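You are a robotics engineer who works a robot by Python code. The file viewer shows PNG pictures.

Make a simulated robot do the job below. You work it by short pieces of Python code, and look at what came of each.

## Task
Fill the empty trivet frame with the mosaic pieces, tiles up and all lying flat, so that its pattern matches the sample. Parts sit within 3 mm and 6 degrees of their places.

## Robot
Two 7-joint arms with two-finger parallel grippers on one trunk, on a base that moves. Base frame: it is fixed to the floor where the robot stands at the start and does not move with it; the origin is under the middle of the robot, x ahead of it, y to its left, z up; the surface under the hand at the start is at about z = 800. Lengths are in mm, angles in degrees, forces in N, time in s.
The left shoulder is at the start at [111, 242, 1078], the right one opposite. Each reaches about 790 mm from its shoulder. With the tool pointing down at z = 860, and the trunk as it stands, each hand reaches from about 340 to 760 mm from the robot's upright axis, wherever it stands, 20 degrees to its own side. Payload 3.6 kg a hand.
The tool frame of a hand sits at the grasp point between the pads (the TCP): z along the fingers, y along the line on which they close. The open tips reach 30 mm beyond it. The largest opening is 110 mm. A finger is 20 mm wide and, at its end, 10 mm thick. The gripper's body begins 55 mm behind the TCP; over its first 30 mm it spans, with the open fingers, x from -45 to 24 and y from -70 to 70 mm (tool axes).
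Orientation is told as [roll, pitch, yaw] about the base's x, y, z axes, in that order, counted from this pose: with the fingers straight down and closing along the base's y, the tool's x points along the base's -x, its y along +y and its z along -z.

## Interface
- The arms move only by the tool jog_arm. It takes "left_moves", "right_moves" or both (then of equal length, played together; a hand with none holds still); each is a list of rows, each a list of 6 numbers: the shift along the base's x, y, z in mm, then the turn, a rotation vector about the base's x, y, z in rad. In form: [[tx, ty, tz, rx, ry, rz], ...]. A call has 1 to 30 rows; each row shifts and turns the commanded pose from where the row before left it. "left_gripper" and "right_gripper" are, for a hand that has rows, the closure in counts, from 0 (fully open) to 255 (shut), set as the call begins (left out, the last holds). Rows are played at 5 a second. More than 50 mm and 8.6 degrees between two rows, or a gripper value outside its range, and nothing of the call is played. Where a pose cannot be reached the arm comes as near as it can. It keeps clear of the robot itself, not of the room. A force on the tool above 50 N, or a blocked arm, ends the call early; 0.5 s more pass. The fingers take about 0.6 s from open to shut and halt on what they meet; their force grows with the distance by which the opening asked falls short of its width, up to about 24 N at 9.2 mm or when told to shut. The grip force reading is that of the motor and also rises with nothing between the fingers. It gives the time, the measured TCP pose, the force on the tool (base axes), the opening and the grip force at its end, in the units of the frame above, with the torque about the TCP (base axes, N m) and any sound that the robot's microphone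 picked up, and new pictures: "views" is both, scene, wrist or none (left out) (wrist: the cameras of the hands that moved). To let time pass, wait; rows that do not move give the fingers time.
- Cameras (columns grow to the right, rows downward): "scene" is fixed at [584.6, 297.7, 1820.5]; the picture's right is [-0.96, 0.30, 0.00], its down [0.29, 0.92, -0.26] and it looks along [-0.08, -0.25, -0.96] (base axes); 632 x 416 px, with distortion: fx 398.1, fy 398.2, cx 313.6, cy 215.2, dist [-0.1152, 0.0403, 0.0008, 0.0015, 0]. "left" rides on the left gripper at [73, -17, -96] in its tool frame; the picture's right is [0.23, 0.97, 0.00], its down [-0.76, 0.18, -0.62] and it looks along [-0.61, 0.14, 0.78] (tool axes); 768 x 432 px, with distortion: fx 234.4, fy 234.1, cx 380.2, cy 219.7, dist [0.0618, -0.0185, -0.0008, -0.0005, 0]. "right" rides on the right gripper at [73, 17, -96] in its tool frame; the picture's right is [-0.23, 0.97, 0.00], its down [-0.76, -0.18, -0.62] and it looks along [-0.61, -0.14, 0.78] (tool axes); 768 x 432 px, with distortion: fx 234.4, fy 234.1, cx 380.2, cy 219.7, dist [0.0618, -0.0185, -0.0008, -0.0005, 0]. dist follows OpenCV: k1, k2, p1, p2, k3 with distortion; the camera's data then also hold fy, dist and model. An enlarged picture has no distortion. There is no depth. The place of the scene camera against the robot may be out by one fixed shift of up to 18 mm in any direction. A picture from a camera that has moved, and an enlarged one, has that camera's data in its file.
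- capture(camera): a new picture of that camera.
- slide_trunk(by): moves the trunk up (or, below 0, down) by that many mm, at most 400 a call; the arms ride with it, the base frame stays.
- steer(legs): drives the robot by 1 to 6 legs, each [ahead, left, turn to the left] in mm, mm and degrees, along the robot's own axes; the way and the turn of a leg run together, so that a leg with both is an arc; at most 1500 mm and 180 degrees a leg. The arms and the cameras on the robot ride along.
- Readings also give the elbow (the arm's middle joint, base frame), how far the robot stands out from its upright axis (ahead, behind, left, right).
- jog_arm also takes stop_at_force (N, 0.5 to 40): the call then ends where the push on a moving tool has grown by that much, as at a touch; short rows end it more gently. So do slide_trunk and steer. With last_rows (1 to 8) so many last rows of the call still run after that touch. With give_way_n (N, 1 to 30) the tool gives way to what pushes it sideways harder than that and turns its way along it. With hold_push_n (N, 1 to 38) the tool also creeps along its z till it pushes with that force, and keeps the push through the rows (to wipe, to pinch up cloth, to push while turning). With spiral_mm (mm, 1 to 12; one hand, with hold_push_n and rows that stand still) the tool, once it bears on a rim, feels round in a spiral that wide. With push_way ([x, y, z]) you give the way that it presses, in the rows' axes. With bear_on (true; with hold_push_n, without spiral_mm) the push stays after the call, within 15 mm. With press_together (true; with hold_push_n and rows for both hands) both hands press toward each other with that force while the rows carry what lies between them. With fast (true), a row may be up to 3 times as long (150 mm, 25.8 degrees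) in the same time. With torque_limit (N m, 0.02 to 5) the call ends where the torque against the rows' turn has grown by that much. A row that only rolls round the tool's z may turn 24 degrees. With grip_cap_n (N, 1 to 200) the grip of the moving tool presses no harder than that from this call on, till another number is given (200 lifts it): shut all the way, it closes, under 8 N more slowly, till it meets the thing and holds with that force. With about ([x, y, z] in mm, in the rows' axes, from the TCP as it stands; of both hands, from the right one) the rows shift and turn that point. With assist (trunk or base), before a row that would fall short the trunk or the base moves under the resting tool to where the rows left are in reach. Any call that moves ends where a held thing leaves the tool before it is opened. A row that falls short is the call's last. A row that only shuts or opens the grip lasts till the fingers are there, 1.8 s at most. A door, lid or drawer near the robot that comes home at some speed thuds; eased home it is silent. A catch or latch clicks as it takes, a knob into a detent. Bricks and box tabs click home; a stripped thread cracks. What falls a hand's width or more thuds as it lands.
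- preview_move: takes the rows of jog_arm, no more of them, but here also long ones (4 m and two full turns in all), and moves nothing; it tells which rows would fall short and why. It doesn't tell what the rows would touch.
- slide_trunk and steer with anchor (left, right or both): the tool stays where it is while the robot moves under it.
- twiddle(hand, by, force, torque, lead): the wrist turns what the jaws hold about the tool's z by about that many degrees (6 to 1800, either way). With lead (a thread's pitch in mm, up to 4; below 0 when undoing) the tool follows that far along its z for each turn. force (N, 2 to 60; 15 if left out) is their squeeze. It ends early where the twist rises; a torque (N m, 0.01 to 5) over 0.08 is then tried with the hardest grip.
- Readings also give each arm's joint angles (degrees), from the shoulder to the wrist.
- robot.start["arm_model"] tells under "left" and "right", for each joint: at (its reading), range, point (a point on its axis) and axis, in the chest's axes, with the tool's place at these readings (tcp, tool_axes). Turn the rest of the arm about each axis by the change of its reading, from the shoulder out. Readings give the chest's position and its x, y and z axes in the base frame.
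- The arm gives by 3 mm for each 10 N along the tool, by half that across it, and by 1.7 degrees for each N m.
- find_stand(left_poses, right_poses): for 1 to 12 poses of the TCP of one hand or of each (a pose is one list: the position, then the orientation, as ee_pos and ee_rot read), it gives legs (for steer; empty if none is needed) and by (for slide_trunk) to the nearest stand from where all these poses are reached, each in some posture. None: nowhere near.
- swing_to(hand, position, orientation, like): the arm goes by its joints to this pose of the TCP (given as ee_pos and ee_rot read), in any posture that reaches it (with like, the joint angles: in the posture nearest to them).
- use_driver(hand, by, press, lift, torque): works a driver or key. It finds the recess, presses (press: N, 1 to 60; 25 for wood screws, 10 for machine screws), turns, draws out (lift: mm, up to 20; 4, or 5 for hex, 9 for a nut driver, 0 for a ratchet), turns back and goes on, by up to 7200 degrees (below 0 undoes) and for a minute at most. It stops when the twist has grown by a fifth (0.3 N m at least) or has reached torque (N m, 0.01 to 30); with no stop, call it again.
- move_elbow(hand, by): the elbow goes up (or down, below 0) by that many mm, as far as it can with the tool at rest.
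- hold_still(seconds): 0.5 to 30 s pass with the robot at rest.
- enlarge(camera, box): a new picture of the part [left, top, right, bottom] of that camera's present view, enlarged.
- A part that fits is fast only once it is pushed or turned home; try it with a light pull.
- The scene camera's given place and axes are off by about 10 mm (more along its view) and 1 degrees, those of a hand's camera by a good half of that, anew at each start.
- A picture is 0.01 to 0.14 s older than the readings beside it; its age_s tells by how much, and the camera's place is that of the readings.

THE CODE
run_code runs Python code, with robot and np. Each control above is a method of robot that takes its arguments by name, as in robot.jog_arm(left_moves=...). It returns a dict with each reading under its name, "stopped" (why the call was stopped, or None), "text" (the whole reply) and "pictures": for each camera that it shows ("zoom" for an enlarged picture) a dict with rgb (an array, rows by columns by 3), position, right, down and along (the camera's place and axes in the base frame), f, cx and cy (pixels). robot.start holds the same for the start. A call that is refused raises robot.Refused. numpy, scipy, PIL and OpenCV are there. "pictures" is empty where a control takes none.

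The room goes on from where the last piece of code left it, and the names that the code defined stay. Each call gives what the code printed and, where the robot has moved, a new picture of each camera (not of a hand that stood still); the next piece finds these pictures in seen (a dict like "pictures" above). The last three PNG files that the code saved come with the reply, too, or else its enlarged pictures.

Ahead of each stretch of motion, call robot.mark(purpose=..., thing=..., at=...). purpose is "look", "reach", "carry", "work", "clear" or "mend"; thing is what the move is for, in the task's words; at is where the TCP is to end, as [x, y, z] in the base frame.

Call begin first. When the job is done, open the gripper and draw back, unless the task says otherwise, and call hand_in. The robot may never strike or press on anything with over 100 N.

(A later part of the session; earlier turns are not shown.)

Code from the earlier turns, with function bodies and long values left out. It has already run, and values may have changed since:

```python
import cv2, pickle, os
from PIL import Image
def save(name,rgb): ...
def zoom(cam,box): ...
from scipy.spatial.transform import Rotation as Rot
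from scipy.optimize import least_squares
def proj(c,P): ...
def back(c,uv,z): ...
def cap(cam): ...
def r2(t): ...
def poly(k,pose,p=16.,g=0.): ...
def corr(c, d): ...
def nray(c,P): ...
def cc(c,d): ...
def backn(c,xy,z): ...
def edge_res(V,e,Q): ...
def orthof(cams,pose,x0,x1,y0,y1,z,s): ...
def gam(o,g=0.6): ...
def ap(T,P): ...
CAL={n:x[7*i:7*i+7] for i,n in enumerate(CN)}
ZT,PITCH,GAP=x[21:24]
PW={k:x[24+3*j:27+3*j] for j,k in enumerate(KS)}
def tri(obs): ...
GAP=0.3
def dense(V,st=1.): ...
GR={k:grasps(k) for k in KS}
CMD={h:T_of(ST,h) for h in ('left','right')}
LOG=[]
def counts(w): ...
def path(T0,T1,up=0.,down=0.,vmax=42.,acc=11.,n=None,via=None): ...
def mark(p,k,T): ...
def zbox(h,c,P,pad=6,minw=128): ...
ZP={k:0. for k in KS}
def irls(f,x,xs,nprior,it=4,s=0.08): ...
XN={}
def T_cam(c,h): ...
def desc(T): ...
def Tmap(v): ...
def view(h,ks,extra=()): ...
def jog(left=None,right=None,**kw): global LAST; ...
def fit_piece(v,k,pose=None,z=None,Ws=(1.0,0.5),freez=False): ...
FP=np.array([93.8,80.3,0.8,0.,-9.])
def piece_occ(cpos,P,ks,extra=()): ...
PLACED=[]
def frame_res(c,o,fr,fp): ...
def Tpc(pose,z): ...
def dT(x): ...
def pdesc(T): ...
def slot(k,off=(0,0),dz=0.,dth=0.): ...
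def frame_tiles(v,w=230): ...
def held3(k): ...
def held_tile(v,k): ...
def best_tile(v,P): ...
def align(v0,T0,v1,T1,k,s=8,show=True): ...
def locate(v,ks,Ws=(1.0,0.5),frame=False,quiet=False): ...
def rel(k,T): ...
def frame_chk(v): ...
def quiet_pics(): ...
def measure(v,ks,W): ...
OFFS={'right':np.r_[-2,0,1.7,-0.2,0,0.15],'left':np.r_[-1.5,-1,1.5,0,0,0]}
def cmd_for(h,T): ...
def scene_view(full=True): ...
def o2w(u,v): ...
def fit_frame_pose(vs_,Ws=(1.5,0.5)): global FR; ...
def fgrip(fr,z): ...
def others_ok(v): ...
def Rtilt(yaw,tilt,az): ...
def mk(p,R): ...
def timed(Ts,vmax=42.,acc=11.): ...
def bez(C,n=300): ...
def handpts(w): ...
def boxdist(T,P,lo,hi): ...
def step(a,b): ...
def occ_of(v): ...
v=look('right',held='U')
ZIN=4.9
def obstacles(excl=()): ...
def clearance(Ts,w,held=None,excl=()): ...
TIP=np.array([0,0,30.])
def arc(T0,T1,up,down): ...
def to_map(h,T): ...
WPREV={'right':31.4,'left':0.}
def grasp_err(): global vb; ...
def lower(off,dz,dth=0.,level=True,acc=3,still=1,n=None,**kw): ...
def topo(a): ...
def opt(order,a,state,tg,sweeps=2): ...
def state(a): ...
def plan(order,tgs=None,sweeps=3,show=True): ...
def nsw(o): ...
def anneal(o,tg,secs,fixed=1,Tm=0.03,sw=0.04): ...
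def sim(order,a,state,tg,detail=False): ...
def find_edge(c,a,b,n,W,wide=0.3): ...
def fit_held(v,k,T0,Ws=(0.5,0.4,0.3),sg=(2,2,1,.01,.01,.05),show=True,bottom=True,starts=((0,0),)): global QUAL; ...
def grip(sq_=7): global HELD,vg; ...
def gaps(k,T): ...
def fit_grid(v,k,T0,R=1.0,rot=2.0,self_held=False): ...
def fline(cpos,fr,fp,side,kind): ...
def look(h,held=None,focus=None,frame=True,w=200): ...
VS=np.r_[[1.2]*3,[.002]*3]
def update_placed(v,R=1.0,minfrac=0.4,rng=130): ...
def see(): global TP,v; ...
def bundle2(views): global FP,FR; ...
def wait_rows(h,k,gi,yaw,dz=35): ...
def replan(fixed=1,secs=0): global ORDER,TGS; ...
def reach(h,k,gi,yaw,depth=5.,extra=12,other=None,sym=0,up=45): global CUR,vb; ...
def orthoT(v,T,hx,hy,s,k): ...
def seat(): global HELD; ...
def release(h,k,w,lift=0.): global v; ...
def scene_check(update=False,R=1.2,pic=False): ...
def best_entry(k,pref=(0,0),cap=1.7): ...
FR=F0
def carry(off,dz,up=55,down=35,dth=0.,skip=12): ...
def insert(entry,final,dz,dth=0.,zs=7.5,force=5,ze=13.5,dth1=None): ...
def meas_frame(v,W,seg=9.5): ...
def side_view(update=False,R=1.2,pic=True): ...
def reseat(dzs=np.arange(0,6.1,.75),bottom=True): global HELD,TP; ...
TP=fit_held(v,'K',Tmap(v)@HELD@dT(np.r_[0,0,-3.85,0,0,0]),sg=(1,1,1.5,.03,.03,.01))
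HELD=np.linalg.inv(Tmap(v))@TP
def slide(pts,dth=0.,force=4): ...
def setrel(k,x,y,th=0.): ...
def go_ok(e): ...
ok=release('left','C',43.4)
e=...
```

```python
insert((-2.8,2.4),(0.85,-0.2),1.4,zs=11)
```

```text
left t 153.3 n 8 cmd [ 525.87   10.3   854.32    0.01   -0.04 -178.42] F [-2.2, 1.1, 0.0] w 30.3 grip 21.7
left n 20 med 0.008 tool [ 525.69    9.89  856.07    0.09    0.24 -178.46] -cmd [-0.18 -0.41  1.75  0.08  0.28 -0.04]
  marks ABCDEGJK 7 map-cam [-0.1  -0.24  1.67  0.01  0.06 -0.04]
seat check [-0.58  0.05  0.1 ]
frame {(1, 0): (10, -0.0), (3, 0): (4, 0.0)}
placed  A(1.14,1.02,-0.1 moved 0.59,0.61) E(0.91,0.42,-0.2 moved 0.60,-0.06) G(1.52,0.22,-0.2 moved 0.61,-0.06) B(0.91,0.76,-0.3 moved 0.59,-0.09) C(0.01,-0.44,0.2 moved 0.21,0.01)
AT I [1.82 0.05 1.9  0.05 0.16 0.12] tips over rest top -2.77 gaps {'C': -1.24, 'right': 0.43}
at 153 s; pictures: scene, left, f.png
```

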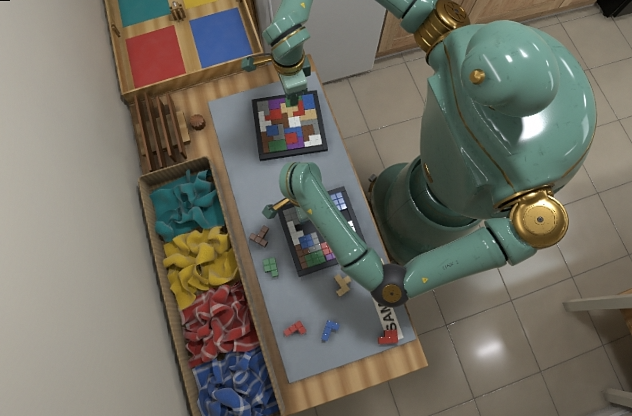

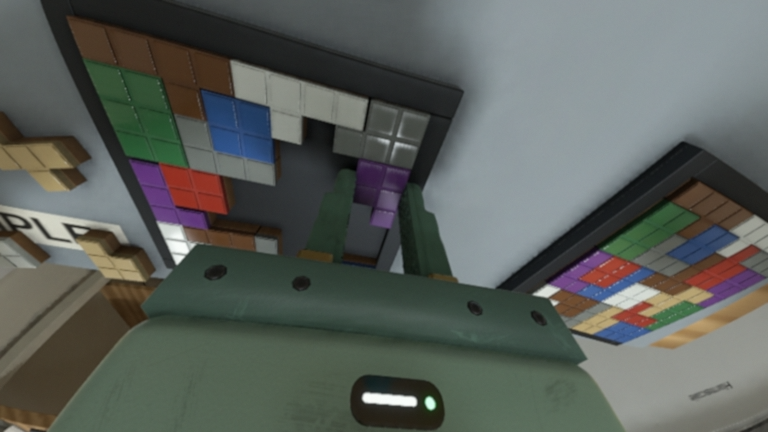

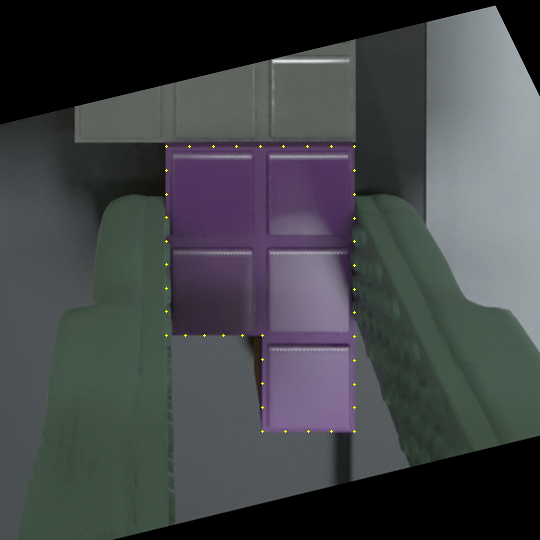

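```python
for k,q in dict(A=(.48,.35,0),B=(.27,.79,-.27),D=(1.06,.47,0),E=(.26,.38,-.25),G=(.9,.2,-.2),J=(-.77,.06,0),K=(1.38,.5,-.2),Q=(-.24,.5,0),R=(-.02,.85,1.25),S=(.1,.98,-.2),U=(.14,-.42,0),C=(.45,-.45,0)).items(): setrel(k,*q)
def anchor(v,skip=''):
    cp=corr(v['c'],v['d'])['position']; L=[]
    for it in range(2):
        L=[]; c=cc(v['tiles'][0],v['d'])
        for j in v['ks']:
            if j not in PLACED or j in skip or np.linalg.norm(PW[j][:2]-cp[:2])>150: continue
            o=fit_grid(v,j,Tpc(PW[j],ZT+ZIN),R=1.3 if it==0 else .35,rot=.6)
            if o and o[3]>0.45: L.append((PW[j][:2],nray(c,o[0][:3,3])))
        if len(L)<2: return
        P=np.array([a for a,b in L]); xy=np.array([b for a,b in L]); d0=CAL[v['h']]; ob,of=v['ob'],v['of']
        def f(x):
            c=cc(v['tiles'][0],np.r_[x,d0[6]])
            return np.concatenate([edge_res(poly(k,PW[k],16,GAP),o[:,0],backn(c,o[:,1:3],ZT+ZP[k])) for k,o in ob.items()]+[frame_res(c,of,FR,FP),np.tile((backn(c,xy,ZT+ZIN)-P).ravel()*.7,4),(x-d0[:6])/VS*0.1])
        v['d']=np.r_[irls(f,v['d'][:6],VS,6,it=8),d0[6]]
    print('  anchored on',len(L),'shift',(corr(v['c'],v['d'])['position']-cp).round(2))
def update_placed(v,upd='',R=1.0,minfrac=0.45,rng=135):
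    cp=corr(v['c'],v['d'])['position']; s=''
    for j in PLACED:
        if j not in v['ks'] or np.linalg.norm(PW[j][:2]-cp[:2])>rng: continue
        o=fit_grid(v,j,Tpc(PW[j],ZT+ZIN),R=R)
        if o is None or o[3]<minfrac: continue
        if j in upd: PW[j]=np.r_[o[0][:2,3],np.arctan2(o[0][1,0],o[0][0,0])]
        d=rel(j,o[0]); s+=' %s(%.2f,%.2f,%.1f%s)'%(j,d[0],d[1],d[5],' off %.2f,%.2f'%tuple(o[2][:2]) if np.abs(o[2][:2]).max()>.2 else '')
    print('placed',s)
def see(upd='',new=True):
    global v,TP
    h,k=CUR['h'],CUR['k']
    if new: v=look(h,held=k)
    anchor(v,upd); TP=Tmap(v)@HELD; o=fit_grid(v,k,TP,self_held=True); print('seat check',None if o is None else (o[2]*[1,1,57.3]).round(2))
    frame_chk(v); update_placed(v,upd)
    print('AT',k,rel(k,TP),'tips over rest top',(ap(Tmap(v),[[x,y,30] for x in (-10,10) for y in (-v['w']/2-10,v['w']/2+10)])[:,2].min()-ZT-ZIN).round(2),'gaps',gaps(k,TP))
    save('f.png',orthoT(v,TP,45,45,6,k))
def release(h,k,w,lift=0.,upd=''):
    global v
    mark('clear',k,Tmap(v)); r=jog(**{h:[[0.,0.,lift,0.,0.,0.]],h+'_gripper':counts(w)})
    PW[k]=np.r_[TP[:2,3],np.radians(pdesc(TP)[5])]; ZP[k]=ZIN
    if k not in PLACED: PLACED.append(k)
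    v=look(h,focus=k); anchor(v,upd+k); frame_chk(v); update_placed(v,upd+k,R=1.5); T=Tpc(PW[k],ZT+ZIN)
    T2=fit_held(v,k,T,Ws=(.3,.3),sg=(2,2,2,.03,.03,.05),bottom=False,show=False); print('LIES',k,rel(k,T),'free fit',rel(k,T2),QUAL,gaps(k,T))
    overlay(v,PW[k][:2],50,7)
def overlay(v,cen,half,s,name='f.png'):
    pose=np.r_[cen,FR[2]]; im=gam(orthof([cc(c,v['d']) for c in v['tiles']],pose,-half,half,-half,half,ZT+ZIN,s),.75)
    for j in PLACED:
        for q in (dense(poly(j,PW[j],16,GAP),8)-cen)@r2(FR[2]): cv2.circle(im,(int((half-q[1])*s),int((half-q[0])*s)),1,(255,255,0),-1)
    save(name,im)
see(new=False)
```

```text
anchored on 7 shift [-0.85 -0.13  0.01]
seat check [-0.58  0.05  0.1 ]
frame {(1, 0): (10, -0.02), (3, 0): (4, -0.01)}
placed  A(0.50,0.99,-0.1 off 0.02,0.64) D(1.09,0.55,-0.1) E(0.26,0.40,-0.3) G(0.89,0.21,-0.2) B(0.23,0.74,-0.4) C(0.55,-0.44,0.1)
AT I [1.09 0.06 1.82 0.08 0.1  0.06] tips over rest top -2.85 gaps {'C': -0.07, 'right': 0.47}
at 153 s; pictures: f.png
```

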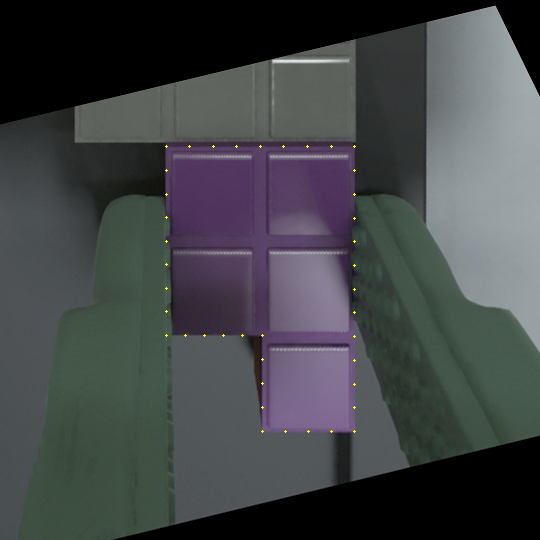

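```python
release('left','I',43.4); save('r.png',np.array(Image.open('f.png')))
d=rel('I',Tpc(PW['I'],ZT+ZIN))
if abs(d[0]-1)<.6 and abs(d[1])<.6:
    e=reach('left','F',1,-194,depth=4.6); scene_check()
    if go_ok(e):
        en=best_entry('F',(-.5,0)); grip(sq_=10); carry(en[:2],15.8,dth=en[2])
```

```text
left t 154.2 n 1 cmd [ 525.87   10.3   854.32    0.01   -0.04 -178.42] F [-0.1, -0.2, 0.0] w 43.5 grip 0.1
NOTE None {'left_mean force': [-0.26, 0.07, 0.02], 'right_mean force': [0.25, -0.08, 0.11]}
left n 22 med 0.007 tool [ 525.99   10.1   855.73    0.11    0.3  -178.44] -cmd [ 0.12 -0.2   1.41  0.1   0.34 -0.02]
  marks ABCDEGIJK 7 map-cam [-0.13 -0.25  1.68  0.02  0.08 -0.02]
  anchored on 7 shift [-0.73 -0.07  0.01]
frame {(1, 0): (10, -0.02), (3, 0): (6, -0.01)}
placed  A(0.50,1.01,-0.1 off 0.02,0.66) D(1.06,0.55,-0.1) E(0.27,0.40,-0.2) G(0.89,0.21,-0.2) B(0.28,0.75,-0.4) C(0.50,-0.46,0.3) I(1.13,0.10,-0.1)
LIES I [ 1.13  0.1   0.   -0.    0.   -0.14] free fit [ 1.05  0.06 -0.11 -0.06  0.04 -0.14] (1.0, 0.1) {'C': -0.14, 'right': 0.49}
opening 43.4 split False clearance (1.3, 'rail') (5.9, 'F')
left t 157.3 n 14 cmd [420.83 374.95 847.7    0.    -0.05 165.89] F [-0.6, 0.6, 0.0] w 43.5 grip 0.0
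left n 113 med 0.032 tool [419.58 374.22 848.42   0.1    0.22 165.99] -cmd [-1.25 -0.73  0.72  0.1   0.27  0.1 ]
  marks FMNT 5 map-cam [-0.61 -1.46  0.51 -0.01  0.06  0.01]
grasp error (tool axes, +z deeper) [-0.78 -0.35  0.83  0.1   0.22  0.2 ]
scene: frame [-0.01 -0.13  0.01] 36  U(0.31,-0.23,0.1|0.17,0.19) Q(-0.16,0.70,-0.1|0.08,0.20) R(0.15,1.04,0.9|0.18,0.19) S(0.25,1.14,-0.1|0.15,0.16) A(0.65,0.42,-0.1|0.17,0.07) J(-0.68,0.20,0.1|0.09,0.14) D(1.19,0.57,0.1|0.13,0.10) E(0.43,0.50,-0.6|0.17,0.12) G(1.02,0.31,-0.2|0.12,0.11) B(0.43,0.82,-0.3|0.16,0.03) K(1.40,0.80,0.3|0.02,0.30) C(0.67,-0.33,0.1|0.22,0.12) I(1.18,0.23,0.0|0.05,0.13)
entry F [-1.26  0.56 -0.3 ] gap 0.98
left t 157.9 n 1 cmd [420.83 374.95 847.7    0.    -0.05 165.89] F [0.1, -1.1, 0.0] w 30.5 grip 21.8
NOTE None {'left_mean force': [0.07, 0.23, 0.17], 'right_mean force': [0.05, 0.19, 0.09]}
grid [-0.7    0.19   0.001]
held F moved [-0.55  0.15 -0.12] [-0.05 -0.07 -0.21] q (1.0, 0.9) {0: (2, -0.02), 1: (1, 0.01), 2: (6, 0.01), 4: (6, 0.07), 5: (11, -0.01), 101: (4, -0.02), 103: (5, 0.0)}
tip in piece [-0.22 -1.74 -5.31] [ 0.  -1.6] [   0.05    0.31 -179.79]
clearance (3.2, 'B')
left t 159.9 n 13 cmd [ 531.88   43.92  867.69    0.04    0.26 -178.56] F [0.5, -0.4, -0.3] w 21.7 grip 0.1
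NOTE stopped in row 9 (left hand): the held thing left the tool; the commanded pose is now the measured one {'stopped in row 9 (left hand)': 'the held thing left the tool; the commanded pose is now the measured one'}
Traceback (most recent call last):
  File "code109", line 7, in <module>
    en=best_entry('F',(-.5,0)); grip(sq_=10); carry(en[:2],15.8,dth=en[2])
                                              ~~~~~^^^^^^^^^^^^^^^^^^^^^^^
  File "code91", line 6, in carry
    mark('carry',k,slot(k,(0,0),3)@np.linalg.inv(HELD)); r=jog(**{h:rows}); assert not r['stopped']; see()
                                                                                   ^^^^^^^^^^^^^^^^
AssertionError
at 160 s; pictures: scene, left, f.png, r.png, g.png
```

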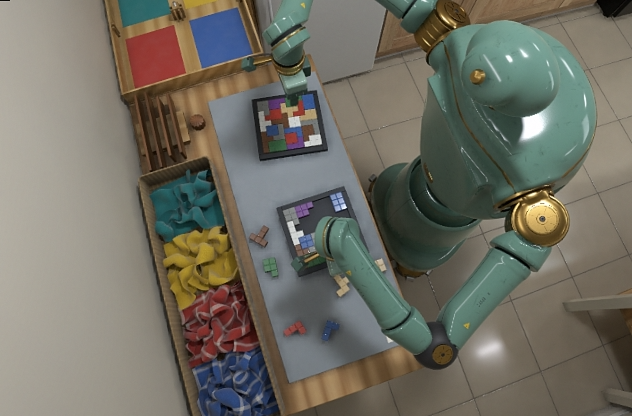

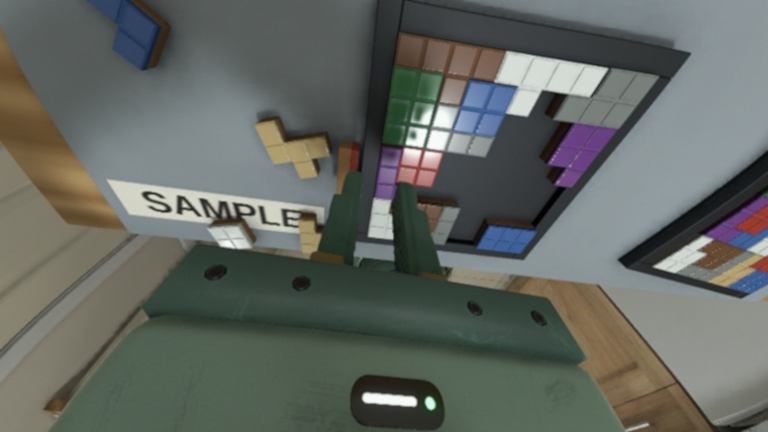

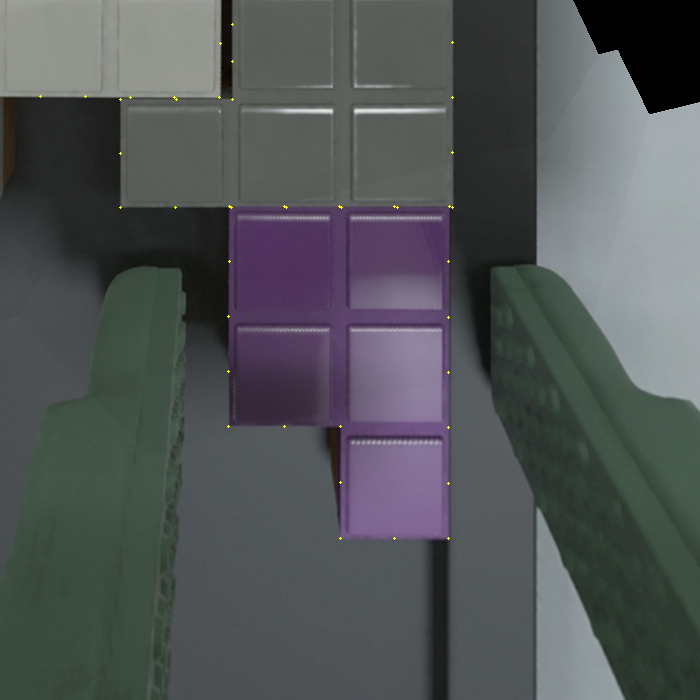

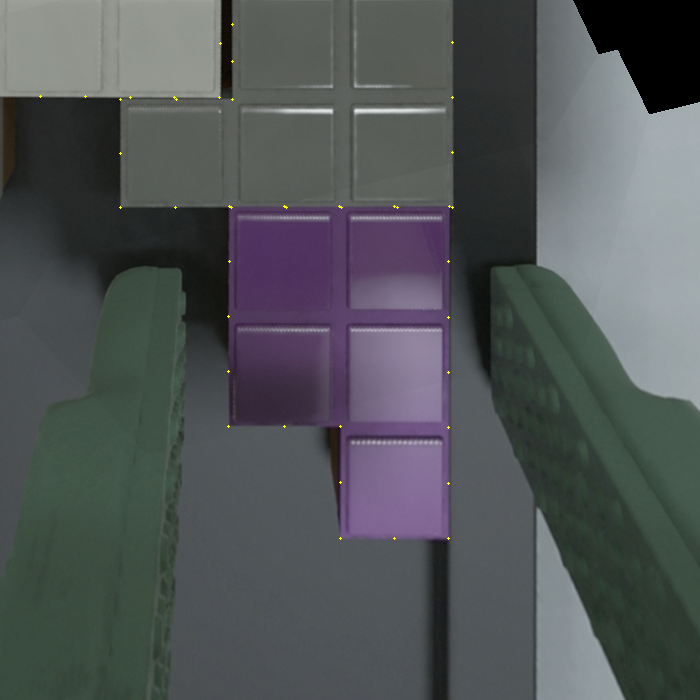

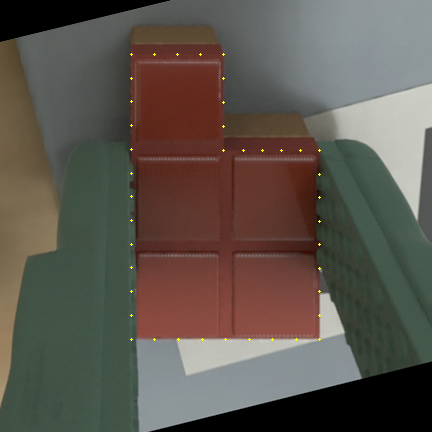

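```python
print(LOG[-1][1]['text'])
CMD['left']=cmd_for('left',T_cam(cap('left'),'left')); PW['F']=np.array([2000.,0,0]); WPREV['left']=0
v=look('left'); anchor(v); update_placed(v); frame_chk(v)
for k in 'MLTN':
    o=fit_grid(v,k,Tpc(PW[k],ZT),R=2.5,rot=4); print(k,o and o[2]*[1,1,57.3])
a=zoom('left',[270,120,420,215]); w=side_view(pic=False); b=zbox('right',corr(w['c'],w['d']),np.array([[520,180,815],[430,180,850.]]),pad=10); c=zoom('scene',[310,245,400,305])
save('a.png',gam(a['rgb'],.75)); save('b.png',gam(b['rgb'],.75)); save('c.png',gam(c['rgb'],.75))
```

```text
t: 159.9
left_ee_pos: [495.9, 154.3, 896.3]
left_ee_rot: [-0.3, -0.7, 176.2]
left_ft_force: [0.5, -0.4, -0.3]
left_moment: [0.01, -0.01, 0.02]
left_gripper_width: 21.7
left_finger_force: 0.1
left_joint angles: [87.5, 35.6, -66.4, 109.2, 133.1, -137.1, -62.4]
left_elbow: [373.1, 404.7, 1005.8]
right_ee_pos: [479.8, -230.3, 999.3]
right_ee_rot: [0.1, 0.0, -178.1]
right_ft_force: [0.5, 0.2, -0.7]
right_moment: [0.02, 0.0, 0.02]
right_gripper_width: 27.4
right_finger_force: 0.1
right_joint angles: [126.8, 51.1, -96.1, 112.1, -112.5, 117.0, 20.0]
right_elbow: [319.3, -468.2, 1155.7]
left joints allow a turn about the tool's z of: [130.0, -280.0]
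trunk travel left (down, up): [-196.0, 567.0]
robot x, y, heading: [0.1, -0.7, 0.1]
stands out: [598.0, 270.0, 472.0, 533.0]
chest position: [93.7, -0.4, 1083.0]
chest axes: [[0.9663, 0.0003, -0.2574], [-0.0001, 1.0, 0.0007], [0.2574, -0.0007, 0.9663]]
stopped in row 9 (left hand): the held thing left the tool; the commanded pose is now the measured one
left n 94 med 0.017 tool [493.95 153.26 898.44   0.31   0.78 176.31] -cmd [-0.86 -1.8   2.04 -0.09 -0.04 -0.14]
  marks ABCDEGIJKLMQSTU 8 map-cam [-0.16 -0.6   0.49 -0.1  -0.09 -0.04]
  anchored on 8 shift [ 0.01  0.03 -0.02]
placed  A(0.61,0.30,-0.1) J(-0.87,0.21,-0.1) D(0.94,0.49,-0.1) E(0.28,0.32,-0.1) G(0.87,0.13,-0.2) B(0.31,0.67,-0.3) K(1.49,0.59,-0.4)
frame {(0, 0): (11, 0.01), (1, 0): (7, -0.02), (2, 0): (10, 0.0), (3, 0): (17, -0.0)}
M [-0.12 -0.51  2.05]
L [-0.04 -0.    0.05]
T [-0.01  0.09 -0.3 ]
N None
at 160 s; pictures: a.png, b.png, c.png
```

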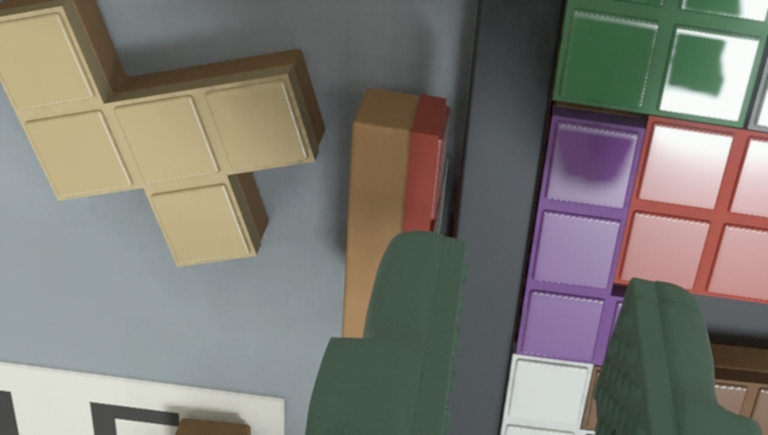

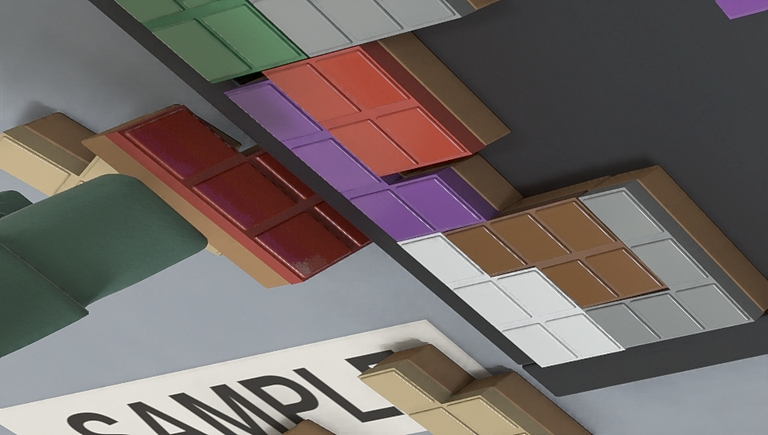

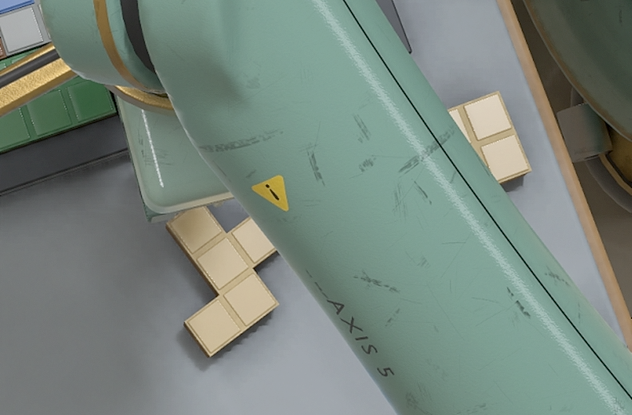

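```python
o=fit_grid(v,'M',Tpc(PW['M'],ZT),R=2.5,rot=4); PW['M']=fit_piece(v,'M',np.r_[o[0][:2,3],np.arctan2(o[0][1,0],o[0][0,0])])[0]
w['ks']=list(PLACED); locate(w,[],Ws=(3,1.5,.6),frame=True)
ca=cc(a,v['d']); cb=cc(b,w['d']); zt=ZT-13.15+31.4
qa=back(ca,[(445,137),(430,231),(356,121)],zt); qb=back(cb,[(112,133),(296,283)],zt); print(qa,qb,tri([(ca,(445,137)),(cb,(112,133))]),np.linalg.norm(qb[0]-qb[1]))
az=np.degrees(np.arctan2(*(qb[0]-qb[1])[1::-1])); print(az,np.degrees(np.arctan2(*(qa[0]-qa[1])[1::-1])))
VF=poly('F',[0,0,0],16,GAP); print(VF)
TF=mk([0,0,0],Rot.from_euler('xz',[90,az],degrees=True).as_matrix()); TF[:3,3]=qa[0]-TF[:3,:3]@[VF[:,0].max(),VF[:,1].max(),0]
ims=[]
for c in (ca,cb):
    im=gam(c['rgb'],.75).copy()
    for z in (0,-13.15): cv2.polylines(im,[proj(c,ap(TF,held3('F')+[0,0,z])).round().astype(np.int32)],True,(255,255,0),1)
    ims.append(im[:430])
save('a.png',np.hstack(ims))
```

```text
right n 43 med 0.018 tool [ 478.67 -233.51 1000.76   -0.1    -0.02 -178.27] -cmd [-1.33 -3.51  0.76 -0.1  -0.02  0.23]
[[506.717 169.923 842.1  ]
 [490.49  170.55  842.1  ]
 [506.89  183.486 842.1  ]] [[506.746 168.068 842.1  ]
 [459.537 168.341 842.1  ]] [506.421 169.937 841.074] 47.21040488426404
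-0.33105676594070566 -2.212460796489667
[[-20.509 -17.309]
 [ 10.909 -17.309]
 [ 10.909  -1.309]
 [ 26.909  -1.309]
 [ 26.909  14.109]
 [-20.509  14.109]]
at 160 s; pictures: a.png
```

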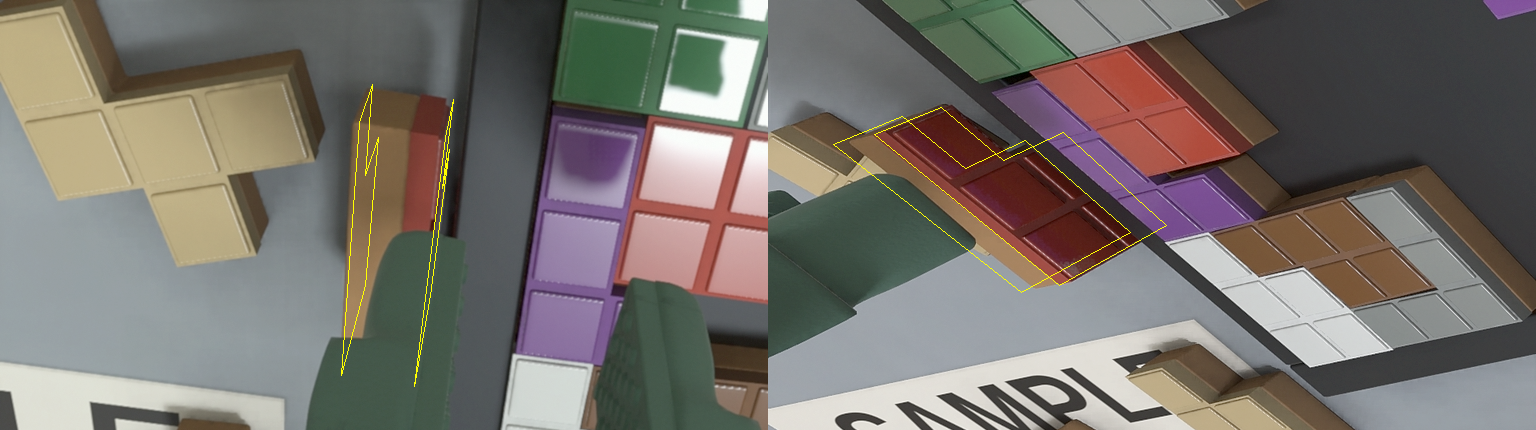

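```python
X1,X0,Y1,Y0,Ym,Xm=26.9,-20.5,14.1,-17.3,-1.3,10.9
obs=[(ca,[X1,Y1,0],(445,137)),(ca,[X1,Ym,0],(446,98)),(ca,[X1-.3,Y1-.3,-12.9],(355,121)),(ca,[X1-.3,Ym+.3,-12.9],(366,88)),
     (cb,[X1,Y1,0],(112,133)),(cb,[X1,Ym,0],(178,104)),(cb,[X0,Y1,0],(296,283)),(cb,[X0+.3,Y1-.3,-12.9],(262,287)),(cb,[X1-.3,Y1-.3,-12.9],(82,143)),(cb,[Xm,Ym,0],(238,152))]
def f(x):
    T=TF@dT(x[:6]); r=[(proj(c,ap(T,p)+(x[6:9] if c is cb else 0))-uv) for c,p,uv in obs]
    for z,uv in ((0,(430,231)),(-13,(343,337))):
        q=proj(ca,ap(T,[[X1,Y1,z],[X0,Y1,z]])); d=(q[1]-q[0])/np.linalg.norm(q[1]-q[0]); e=np.array(uv)-q[0]; r.append([d[0]*e[1]-d[1]*e[0]])
    return np.r_[np.concatenate(r),x[6:9]*2]
s=least_squares(f,np.zeros(9),x_scale=[1,1,1,.02,.02,.02,1,1,1]); print(s.x[:3],np.degrees(s.x[3:6]),s.x[6:],s.fun.round(1)); TF2=TF@dT(s.x[:6])
print(ap(TF2,np.r_[held3('F'),held3('F')-[0,0,13.15]]).round(1),ZT-13.15)
ims=[]
for c in (ca,cb):
    im=gam(c['rgb'],.75).copy()
    for z in (0,-13.15): cv2.polylines(im,[proj(c,ap(TF2,held3('F')+[0,0,z])+(s.x[6:] if c is cb else 0)).round().astype(np.int32)],True,(255,255,0),1)
    ims.append(im[:430])
save('a.png',np.hstack(ims))
```

```text
[-0.555 -1.502 -0.687] [ 0.822  0.624 -0.043] [ 0.461  0.122 -0.585] [-4.6 -1.5  1.1 -0.7  1.4  2.4  2.2 -0.8  1.5 -1.5  1.2  0.4  2.2 -2.1 -1.2  0.5 -6.  -1.3  2.9  4.9 -0.1  0.3  0.9  0.2 -1.2]
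[[458.7 170.9 809.2]
 [490.2 171.1 809.2]
 [490.2 170.8 825.2]
 [506.2 170.9 825.2]
 [506.2 170.7 840.6]
 [458.8 170.5 840.6]
 [458.7 184.1 809.4]
 [490.1 184.2 809.4]
 [490.1 184.  825.4]
 [506.1 184.1 825.3]
 [506.1 183.9 840.8]
 [458.7 183.6 840.8]] 810.6995871394336
at 160 s; pictures: a.png
```

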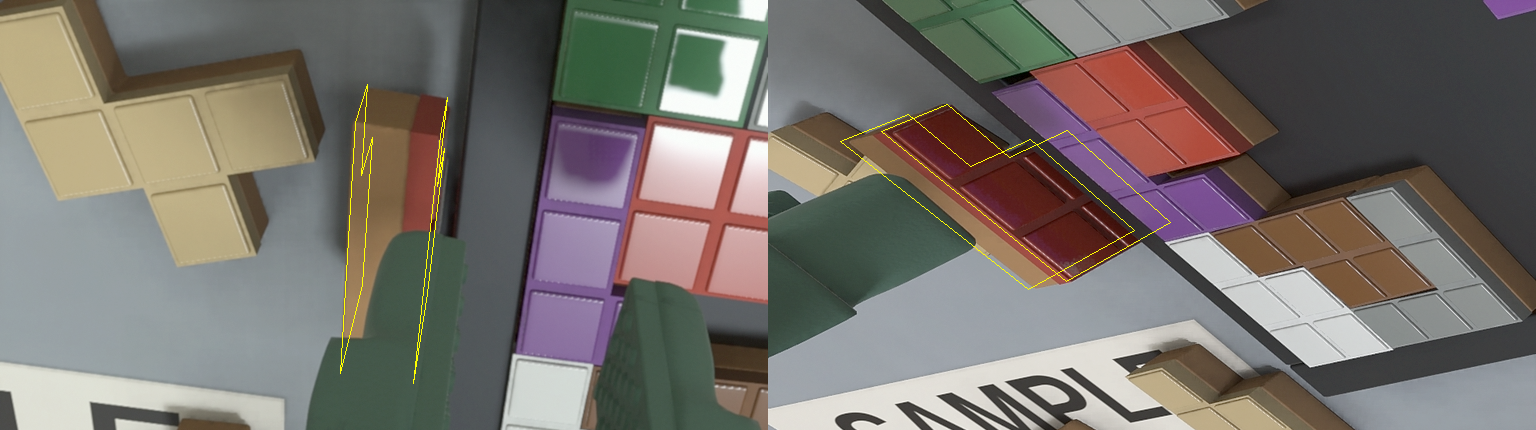

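```python
TF=mk([0,0,0],Rot.from_euler('xz',[90,0.3],degrees=True).as_matrix()); TF[:3,3]=np.array([506.3,170.5,841.8])-TF[:3,:3]@[X1,Y1,0]
RG=Rtilt(-269.7,45,0.3); tipP_=np.array([3.2,6.6,-4.4]); TGF=mk(ap(TF,tipP_)-30*RG[:,2],RG); print(ap(TF,tipP_))
A=Tmap(v); p0=A[:3,3]; p1=TGF[:3,3]-RG[:,2]*16
C=bez([[*p0,0],[*(p0+[0,-12,6]),.25],[*(p1-RG[:,2]*55),.75],[*(p1-RG[:,2]*45),1],[*(p1-RG[:,2]*22),1],[*p1,1]])
R0_=Rot.from_matrix(A[:3,:3]@Rtilt(-183.7,0,0.3).T).as_rotvec()
Ts=[mk(c[:3],Rot.from_rotvec(R0_*(1-c[3])).as_matrix()@Rtilt(-183.7-86*c[3],45*c[3],.3)) for c in C]
print('to F',min(boxdist(TF,ap(T,handpts(59.4)),np.array([X0,Y0,-13.2]),np.array([X1,Y1,.5])) for T in Ts+[TGF]),clearance(Ts[::3]+[TGF],59.4),'camera',ap(TGF@XN['left'],CAL['left'][:3]))
rr=timed(Ts); print(len(rr),robot.preview_move(left_moves=rr)['text'])
HELD=np.linalg.inv(TGF)@TF
def turn_path(TP0,TP1):
    p0,p1=TP0[:3,3],TP1[:3,3]; Z=np.array([0,0,1.]); rv=Rot.from_matrix(TP1[:3,:3]@TP0[:3,:3].T).as_rotvec()
    C=bez([[*p0,0],[*(p0+Z*50),0],[*(p0+Z*65),0],[*(p0+Z*50),0],[*(p1+Z*25),1],[*(p1+Z*20),1],[*p1,1]])
    return [mk(c[:3],Rot.from_rotvec(rv*c[3]).as_matrix()@TP0[:3,:3])@np.linalg.inv(HELD) for c in C]
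T2=turn_path(TF,slot('F',(-36,0),7)); Tend=slot('F',(-36,0),0)@np.linalg.inv(HELD)
print(clearance(T2[::3],47.4,held='F'),clearance([Tend],58,held='F'),ap(Tend,handpts(58))[:,2].min(),ZT-8.1,desc(Tend))
W_=Ts[::50]+[TGF]+T2[30::30]+[Tend]
print(robot.preview_move(left_moves=[step(a,b) for a,b in zip(W_,W_[1:])])['text'])
```

```text
[482.577 174.776 834.3  ]
to F 5.999999999999922 (2.7, 'rail') camera [500.319  23.838 872.241]
16 every row is in reach
(2.7, 'rail') (3.9, 'E') 817.278519327568 815.7495871394335 [499.    70.95 845.56 -44.99  -1.01  91.01]
every row is in reach
at 160 s; pictures: scene
```

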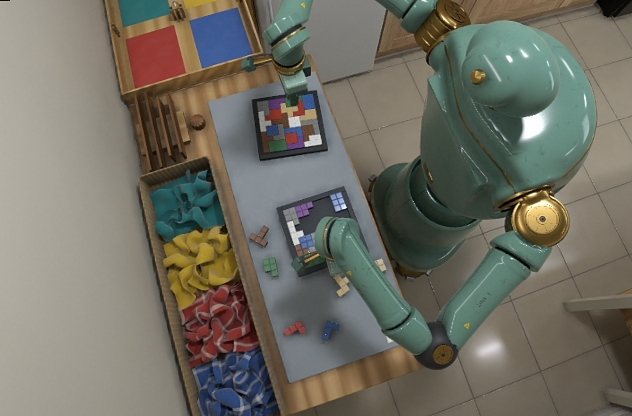

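```python
mark('mend','F',TGF)
r=jog(left=rr,left_gripper=counts(59.4)); assert not r['stopped']
v=view('left','',[ap(TF,np.r_[held3('F'),held3('F')-[0,0,13]])*1.0]); v['placed']=[]
o=fit_grid(v,'F',TF,R=3,rot=1,self_held=True); print(o[1],o[2])
TF2=fit_held(v,'F',o[0],Ws=(.8,.5,.3),sg=(3,3,1.5,.005,.01,.01),bottom=False); print(desc(v['T']),ap(np.linalg.inv(TF2)@Tmap(v),[0,0,46]),ap(np.linalg.inv(TF)@Tmap(v),[0,0,46]),tipP_)
save('f.png',orthoT(v,TF2,36,30,8,'F'))
```

```text
left t 163.7 n 16 cmd [483.61 144.03 864.8   45.04   0.11  90.34] F [0.5, 0.5, 0.1] w 59.4 grip 0.1
[-0.5   -0.4    0.003] [-0.3   -0.42   0.006]
held F moved [-0.46 -0.34 -1.33] [ 0.14  0.36 -0.27] q (0.95, 0.9) {0: (1, -0.44), 1: (1, 0.01), 2: (6, -0.03), 3: (5, 0.0), 4: (18, -0.01), 5: (9, 0.0)}
[482.87 143.8  866.46  44.84   0.26  90.  ] [ 4.085  6.887 -4.52 ] [ 3.287  6.145 -5.861] [ 3.2  6.6 -4.4]
at 164 s; pictures: scene, left, f.png
```

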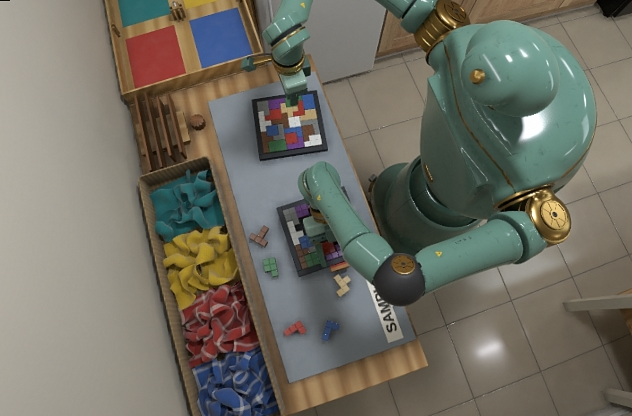

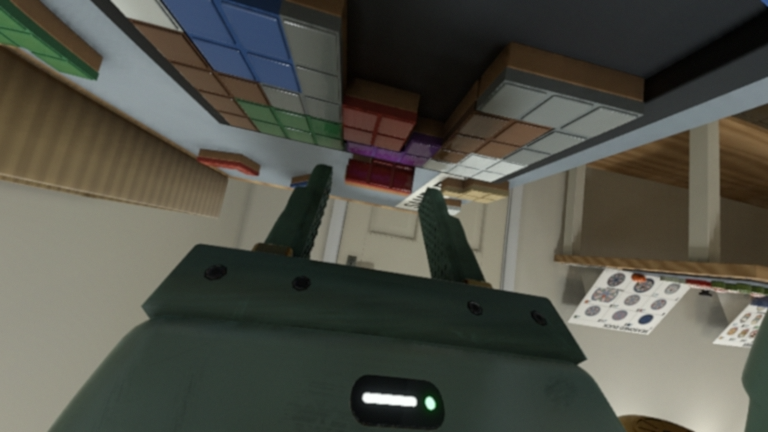

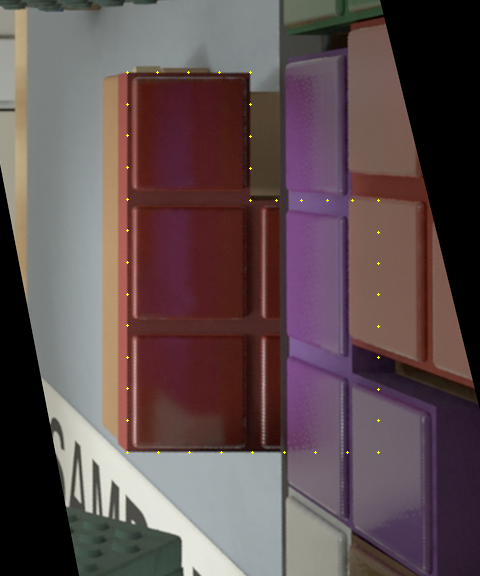

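```python
A=Tmap(v); d=ap(TF2,tipP_)-ap(A,TIP); T1=CMD['left'].copy(); T1[:3,3]+=d
r=jog(left=path(CMD['left'],T1,acc=4)); assert not r['stopped']
v=view('left','',[ap(TF2,np.r_[held3('F'),held3('F')-[0,0,13]])]); v['placed']=[]
o=fit_grid(v,'F',TF2,R=2,rot=1,self_held=True); TF2=fit_held(v,'F',o[0],Ws=(.8,.5,.3),sg=(3,3,1,.005,.01,.01),bottom=False); e=ap(np.linalg.inv(TF2)@Tmap(v),TIP); print(e)
save('f.png',orthoT(v,TF2,36,30,8,'F'))
if np.abs(e-tipP_).max()<1.5:
    jog(left=[[0.]*6],left_gripper=counts(47.4-10)); WPREV['left']=47.4
    HELD=np.linalg.inv(Tmap(v))@TF2@dT(np.r_[e[0]-3.2,0,0,0,0,0])
```

```text
left t 164.8 n 4 cmd [482.65 155.18 853.17  45.04   0.11  90.34] F [-0.4, -1.1, -0.2] w 59.4 grip 0.0
held F moved [0.03 0.12 0.39] [ 0.04  0.23 -0.13] q (0.97, 0.4) {0: (1, 0.26), 2: (6, -0.01), 3: (6, -0.0), 4: (18, -0.0), 5: (8, 0.0)}
[ 2.466  6.473 -3.924]
left t 165.4 n 1 cmd [482.65 155.18 853.17  45.04   0.11  90.34] F [0.2, 0.1, -0.2] w 46.5 grip 22.4
NOTE None {'left_mean force': [-0.05, -0.23, -0.37], 'right_mean force': [-0.13, 0.3, -0.3]}
at 165 s; pictures: scene, left, f.png
```

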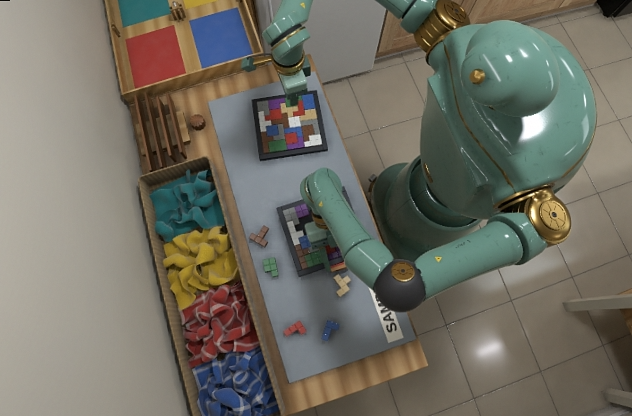

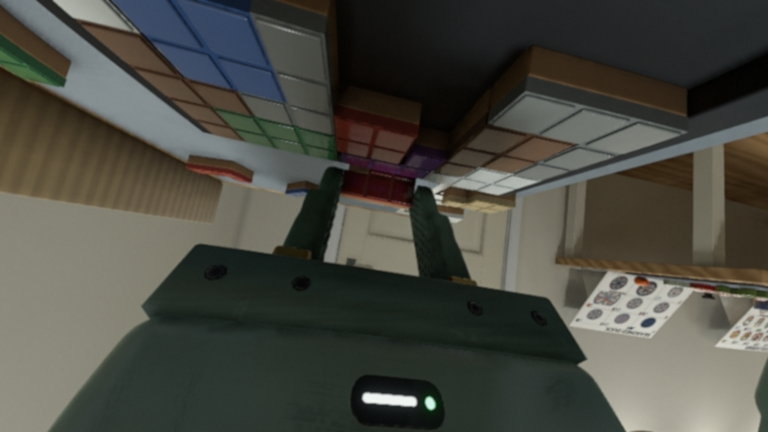

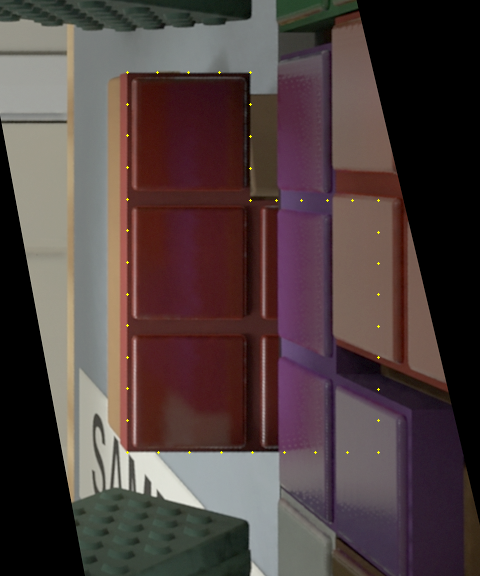

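```python
CUR=dict(h='left',k='F',g=GR['F'][0])
T2=turn_path(CMD['left']@HELD,cmd_for('left',slot('F',(-36,0),11)@np.linalg.inv(HELD))@HELD)
print(clearance([to_map('left',T) for T in T2[::3]],47.4,held='F'),[round(ap(T@HELD,np.r_[held3('F'),held3('F')-[0,0,13]])[:,2].min()) for T in T2[::20]])
rr=timed(T2,vmax=34,acc=8); pv=robot.preview_move(left_moves=rr)['text']; print(len(rr),pv); assert 'every' in pv
mark('mend','F',slot('F',(-36,0),0)@np.linalg.inv(HELD))
r=jog(left=rr); assert not r['stopped']; see()
```

```text
(2.0, 'rail') [808, 826, 839, 848, 853, 855, 855, 853, 850, 847, 845, 843, 840, 837, 832]
17 every row is in reach
left t 169.2 n 17 cmd [499.52  72.18 855.32 -45.43  -1.46  90.47] F [1.2, -0.5, 0.3] w 46.5 grip 21.8
NOTE stopped in row 17 (left hand): the arm was blocked; the commanded pose is now the measured one {'the left forearm leant on something, up to 18 N': '', 'stops so far': 1, 'stopped in row 17 (left hand)': 'the arm was blocked; the commanded pose is now the measured one'}
Traceback (most recent call last):
  File "code116", line 7, in <module>
    r=jog(left=rr); assert not r['stopped']; see()
                           ^^^^^^^^^^^^^^^^
AssertionError
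at 169 s; pictures: scene, left
```

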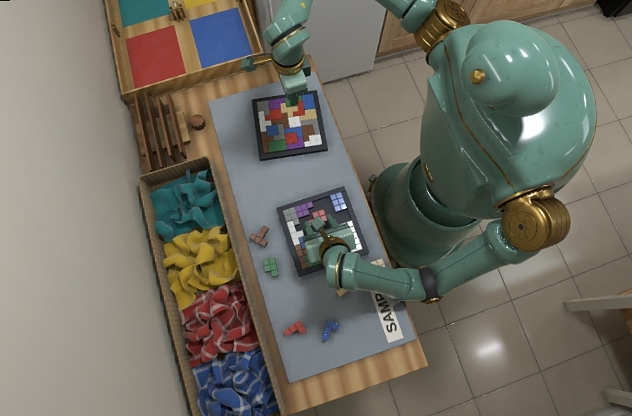

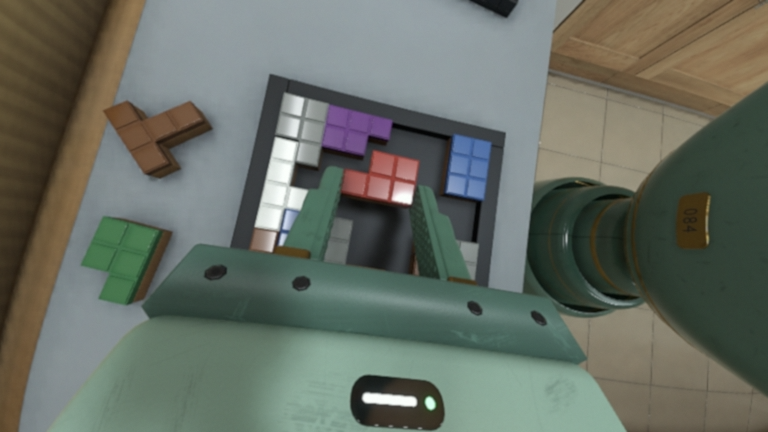

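```python
print(LOG[-1][1]['text']); print([ (r['t'],r['left_elbow']) for c,r in LOG[-12:]])
a=zoom('scene',[340,230,460,340]); b=zoom('right',[0,140,200,290]); cR=cap('right')
save('a.png',gam(a['rgb'],.8)); save('b.png',gam(b['rgb'],.8)); save('c.png',cR['rgb'])
```

```text
t: 169.2
left_ee_pos: [499.5, 73.6, 866.5]
left_ee_rot: [-1.1, 44.6, 90.5]
left_ft_force: [1.2, -0.5, 0.3]
left_moment: [-0.02, -0.02, 0.01]
left_gripper_width: 46.5
left_finger_force: 21.8
left_joint angles: [43.5, 9.8, -14.2, 110.1, 113.3, -135.1, -173.0]
left_elbow: [284.2, 286.9, 820.6]
right_ee_pos: [480.3, -229.7, 1000.4]
right_ee_rot: [0.1, 0.2, -178.2]
right_ft_force: [0.3, 0.1, 0.8]
right_moment: [0.0, 0.03, 0.01]
right_gripper_width: 27.4
right_finger_force: 0.0
right_joint angles: [126.8, 51.1, -96.1, 112.1, -112.5, 117.0, 20.0]
right_elbow: [319.3, -468.2, 1155.7]
left joints allow a turn about the tool's z of: [0.0, -360.0]
the left forearm leant on something, up to 18 N
trunk travel left (down, up): [-196.0, 567.0]
robot x, y, heading: [0.1, -0.7, 0.1]
stands out: [580.0, 270.0, 347.0, 533.0]
chest position: [93.3, -0.2, 1082.9]
chest axes: [[0.9664, 0.0001, -0.257], [0.0, 1.0, 0.0], [0.257, 0.0, 0.9664]]
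stops so far: 1
stopped in row 17 (left hand): the arm was blocked; the commanded pose is now the measured one
[(146.0, [350.7, 437.4, 1033.6]), (146.6, [353.6, 434.6, 1031.8]), (151.3, [411.3, 269.2, 983.9]), (153.3, [406.1, 265.1, 974.4]), (154.2, [406.1, 265.1, 974.4]), (157.3, [184.7, 536.9, 999.2]), (157.9, [183.3, 537.8, 1003.5]), (159.9, [373.1, 404.7, 1005.8]), (163.7, [422.7, 262.1, 1125.8]), (164.8, [418.7, 272.0, 1115.8]), (165.4, [418.7, 272.0, 1115.8]), (169.2, [284.2, 286.9, 820.6])]
at 169 s; pictures: a.png, b.png, c.png
```

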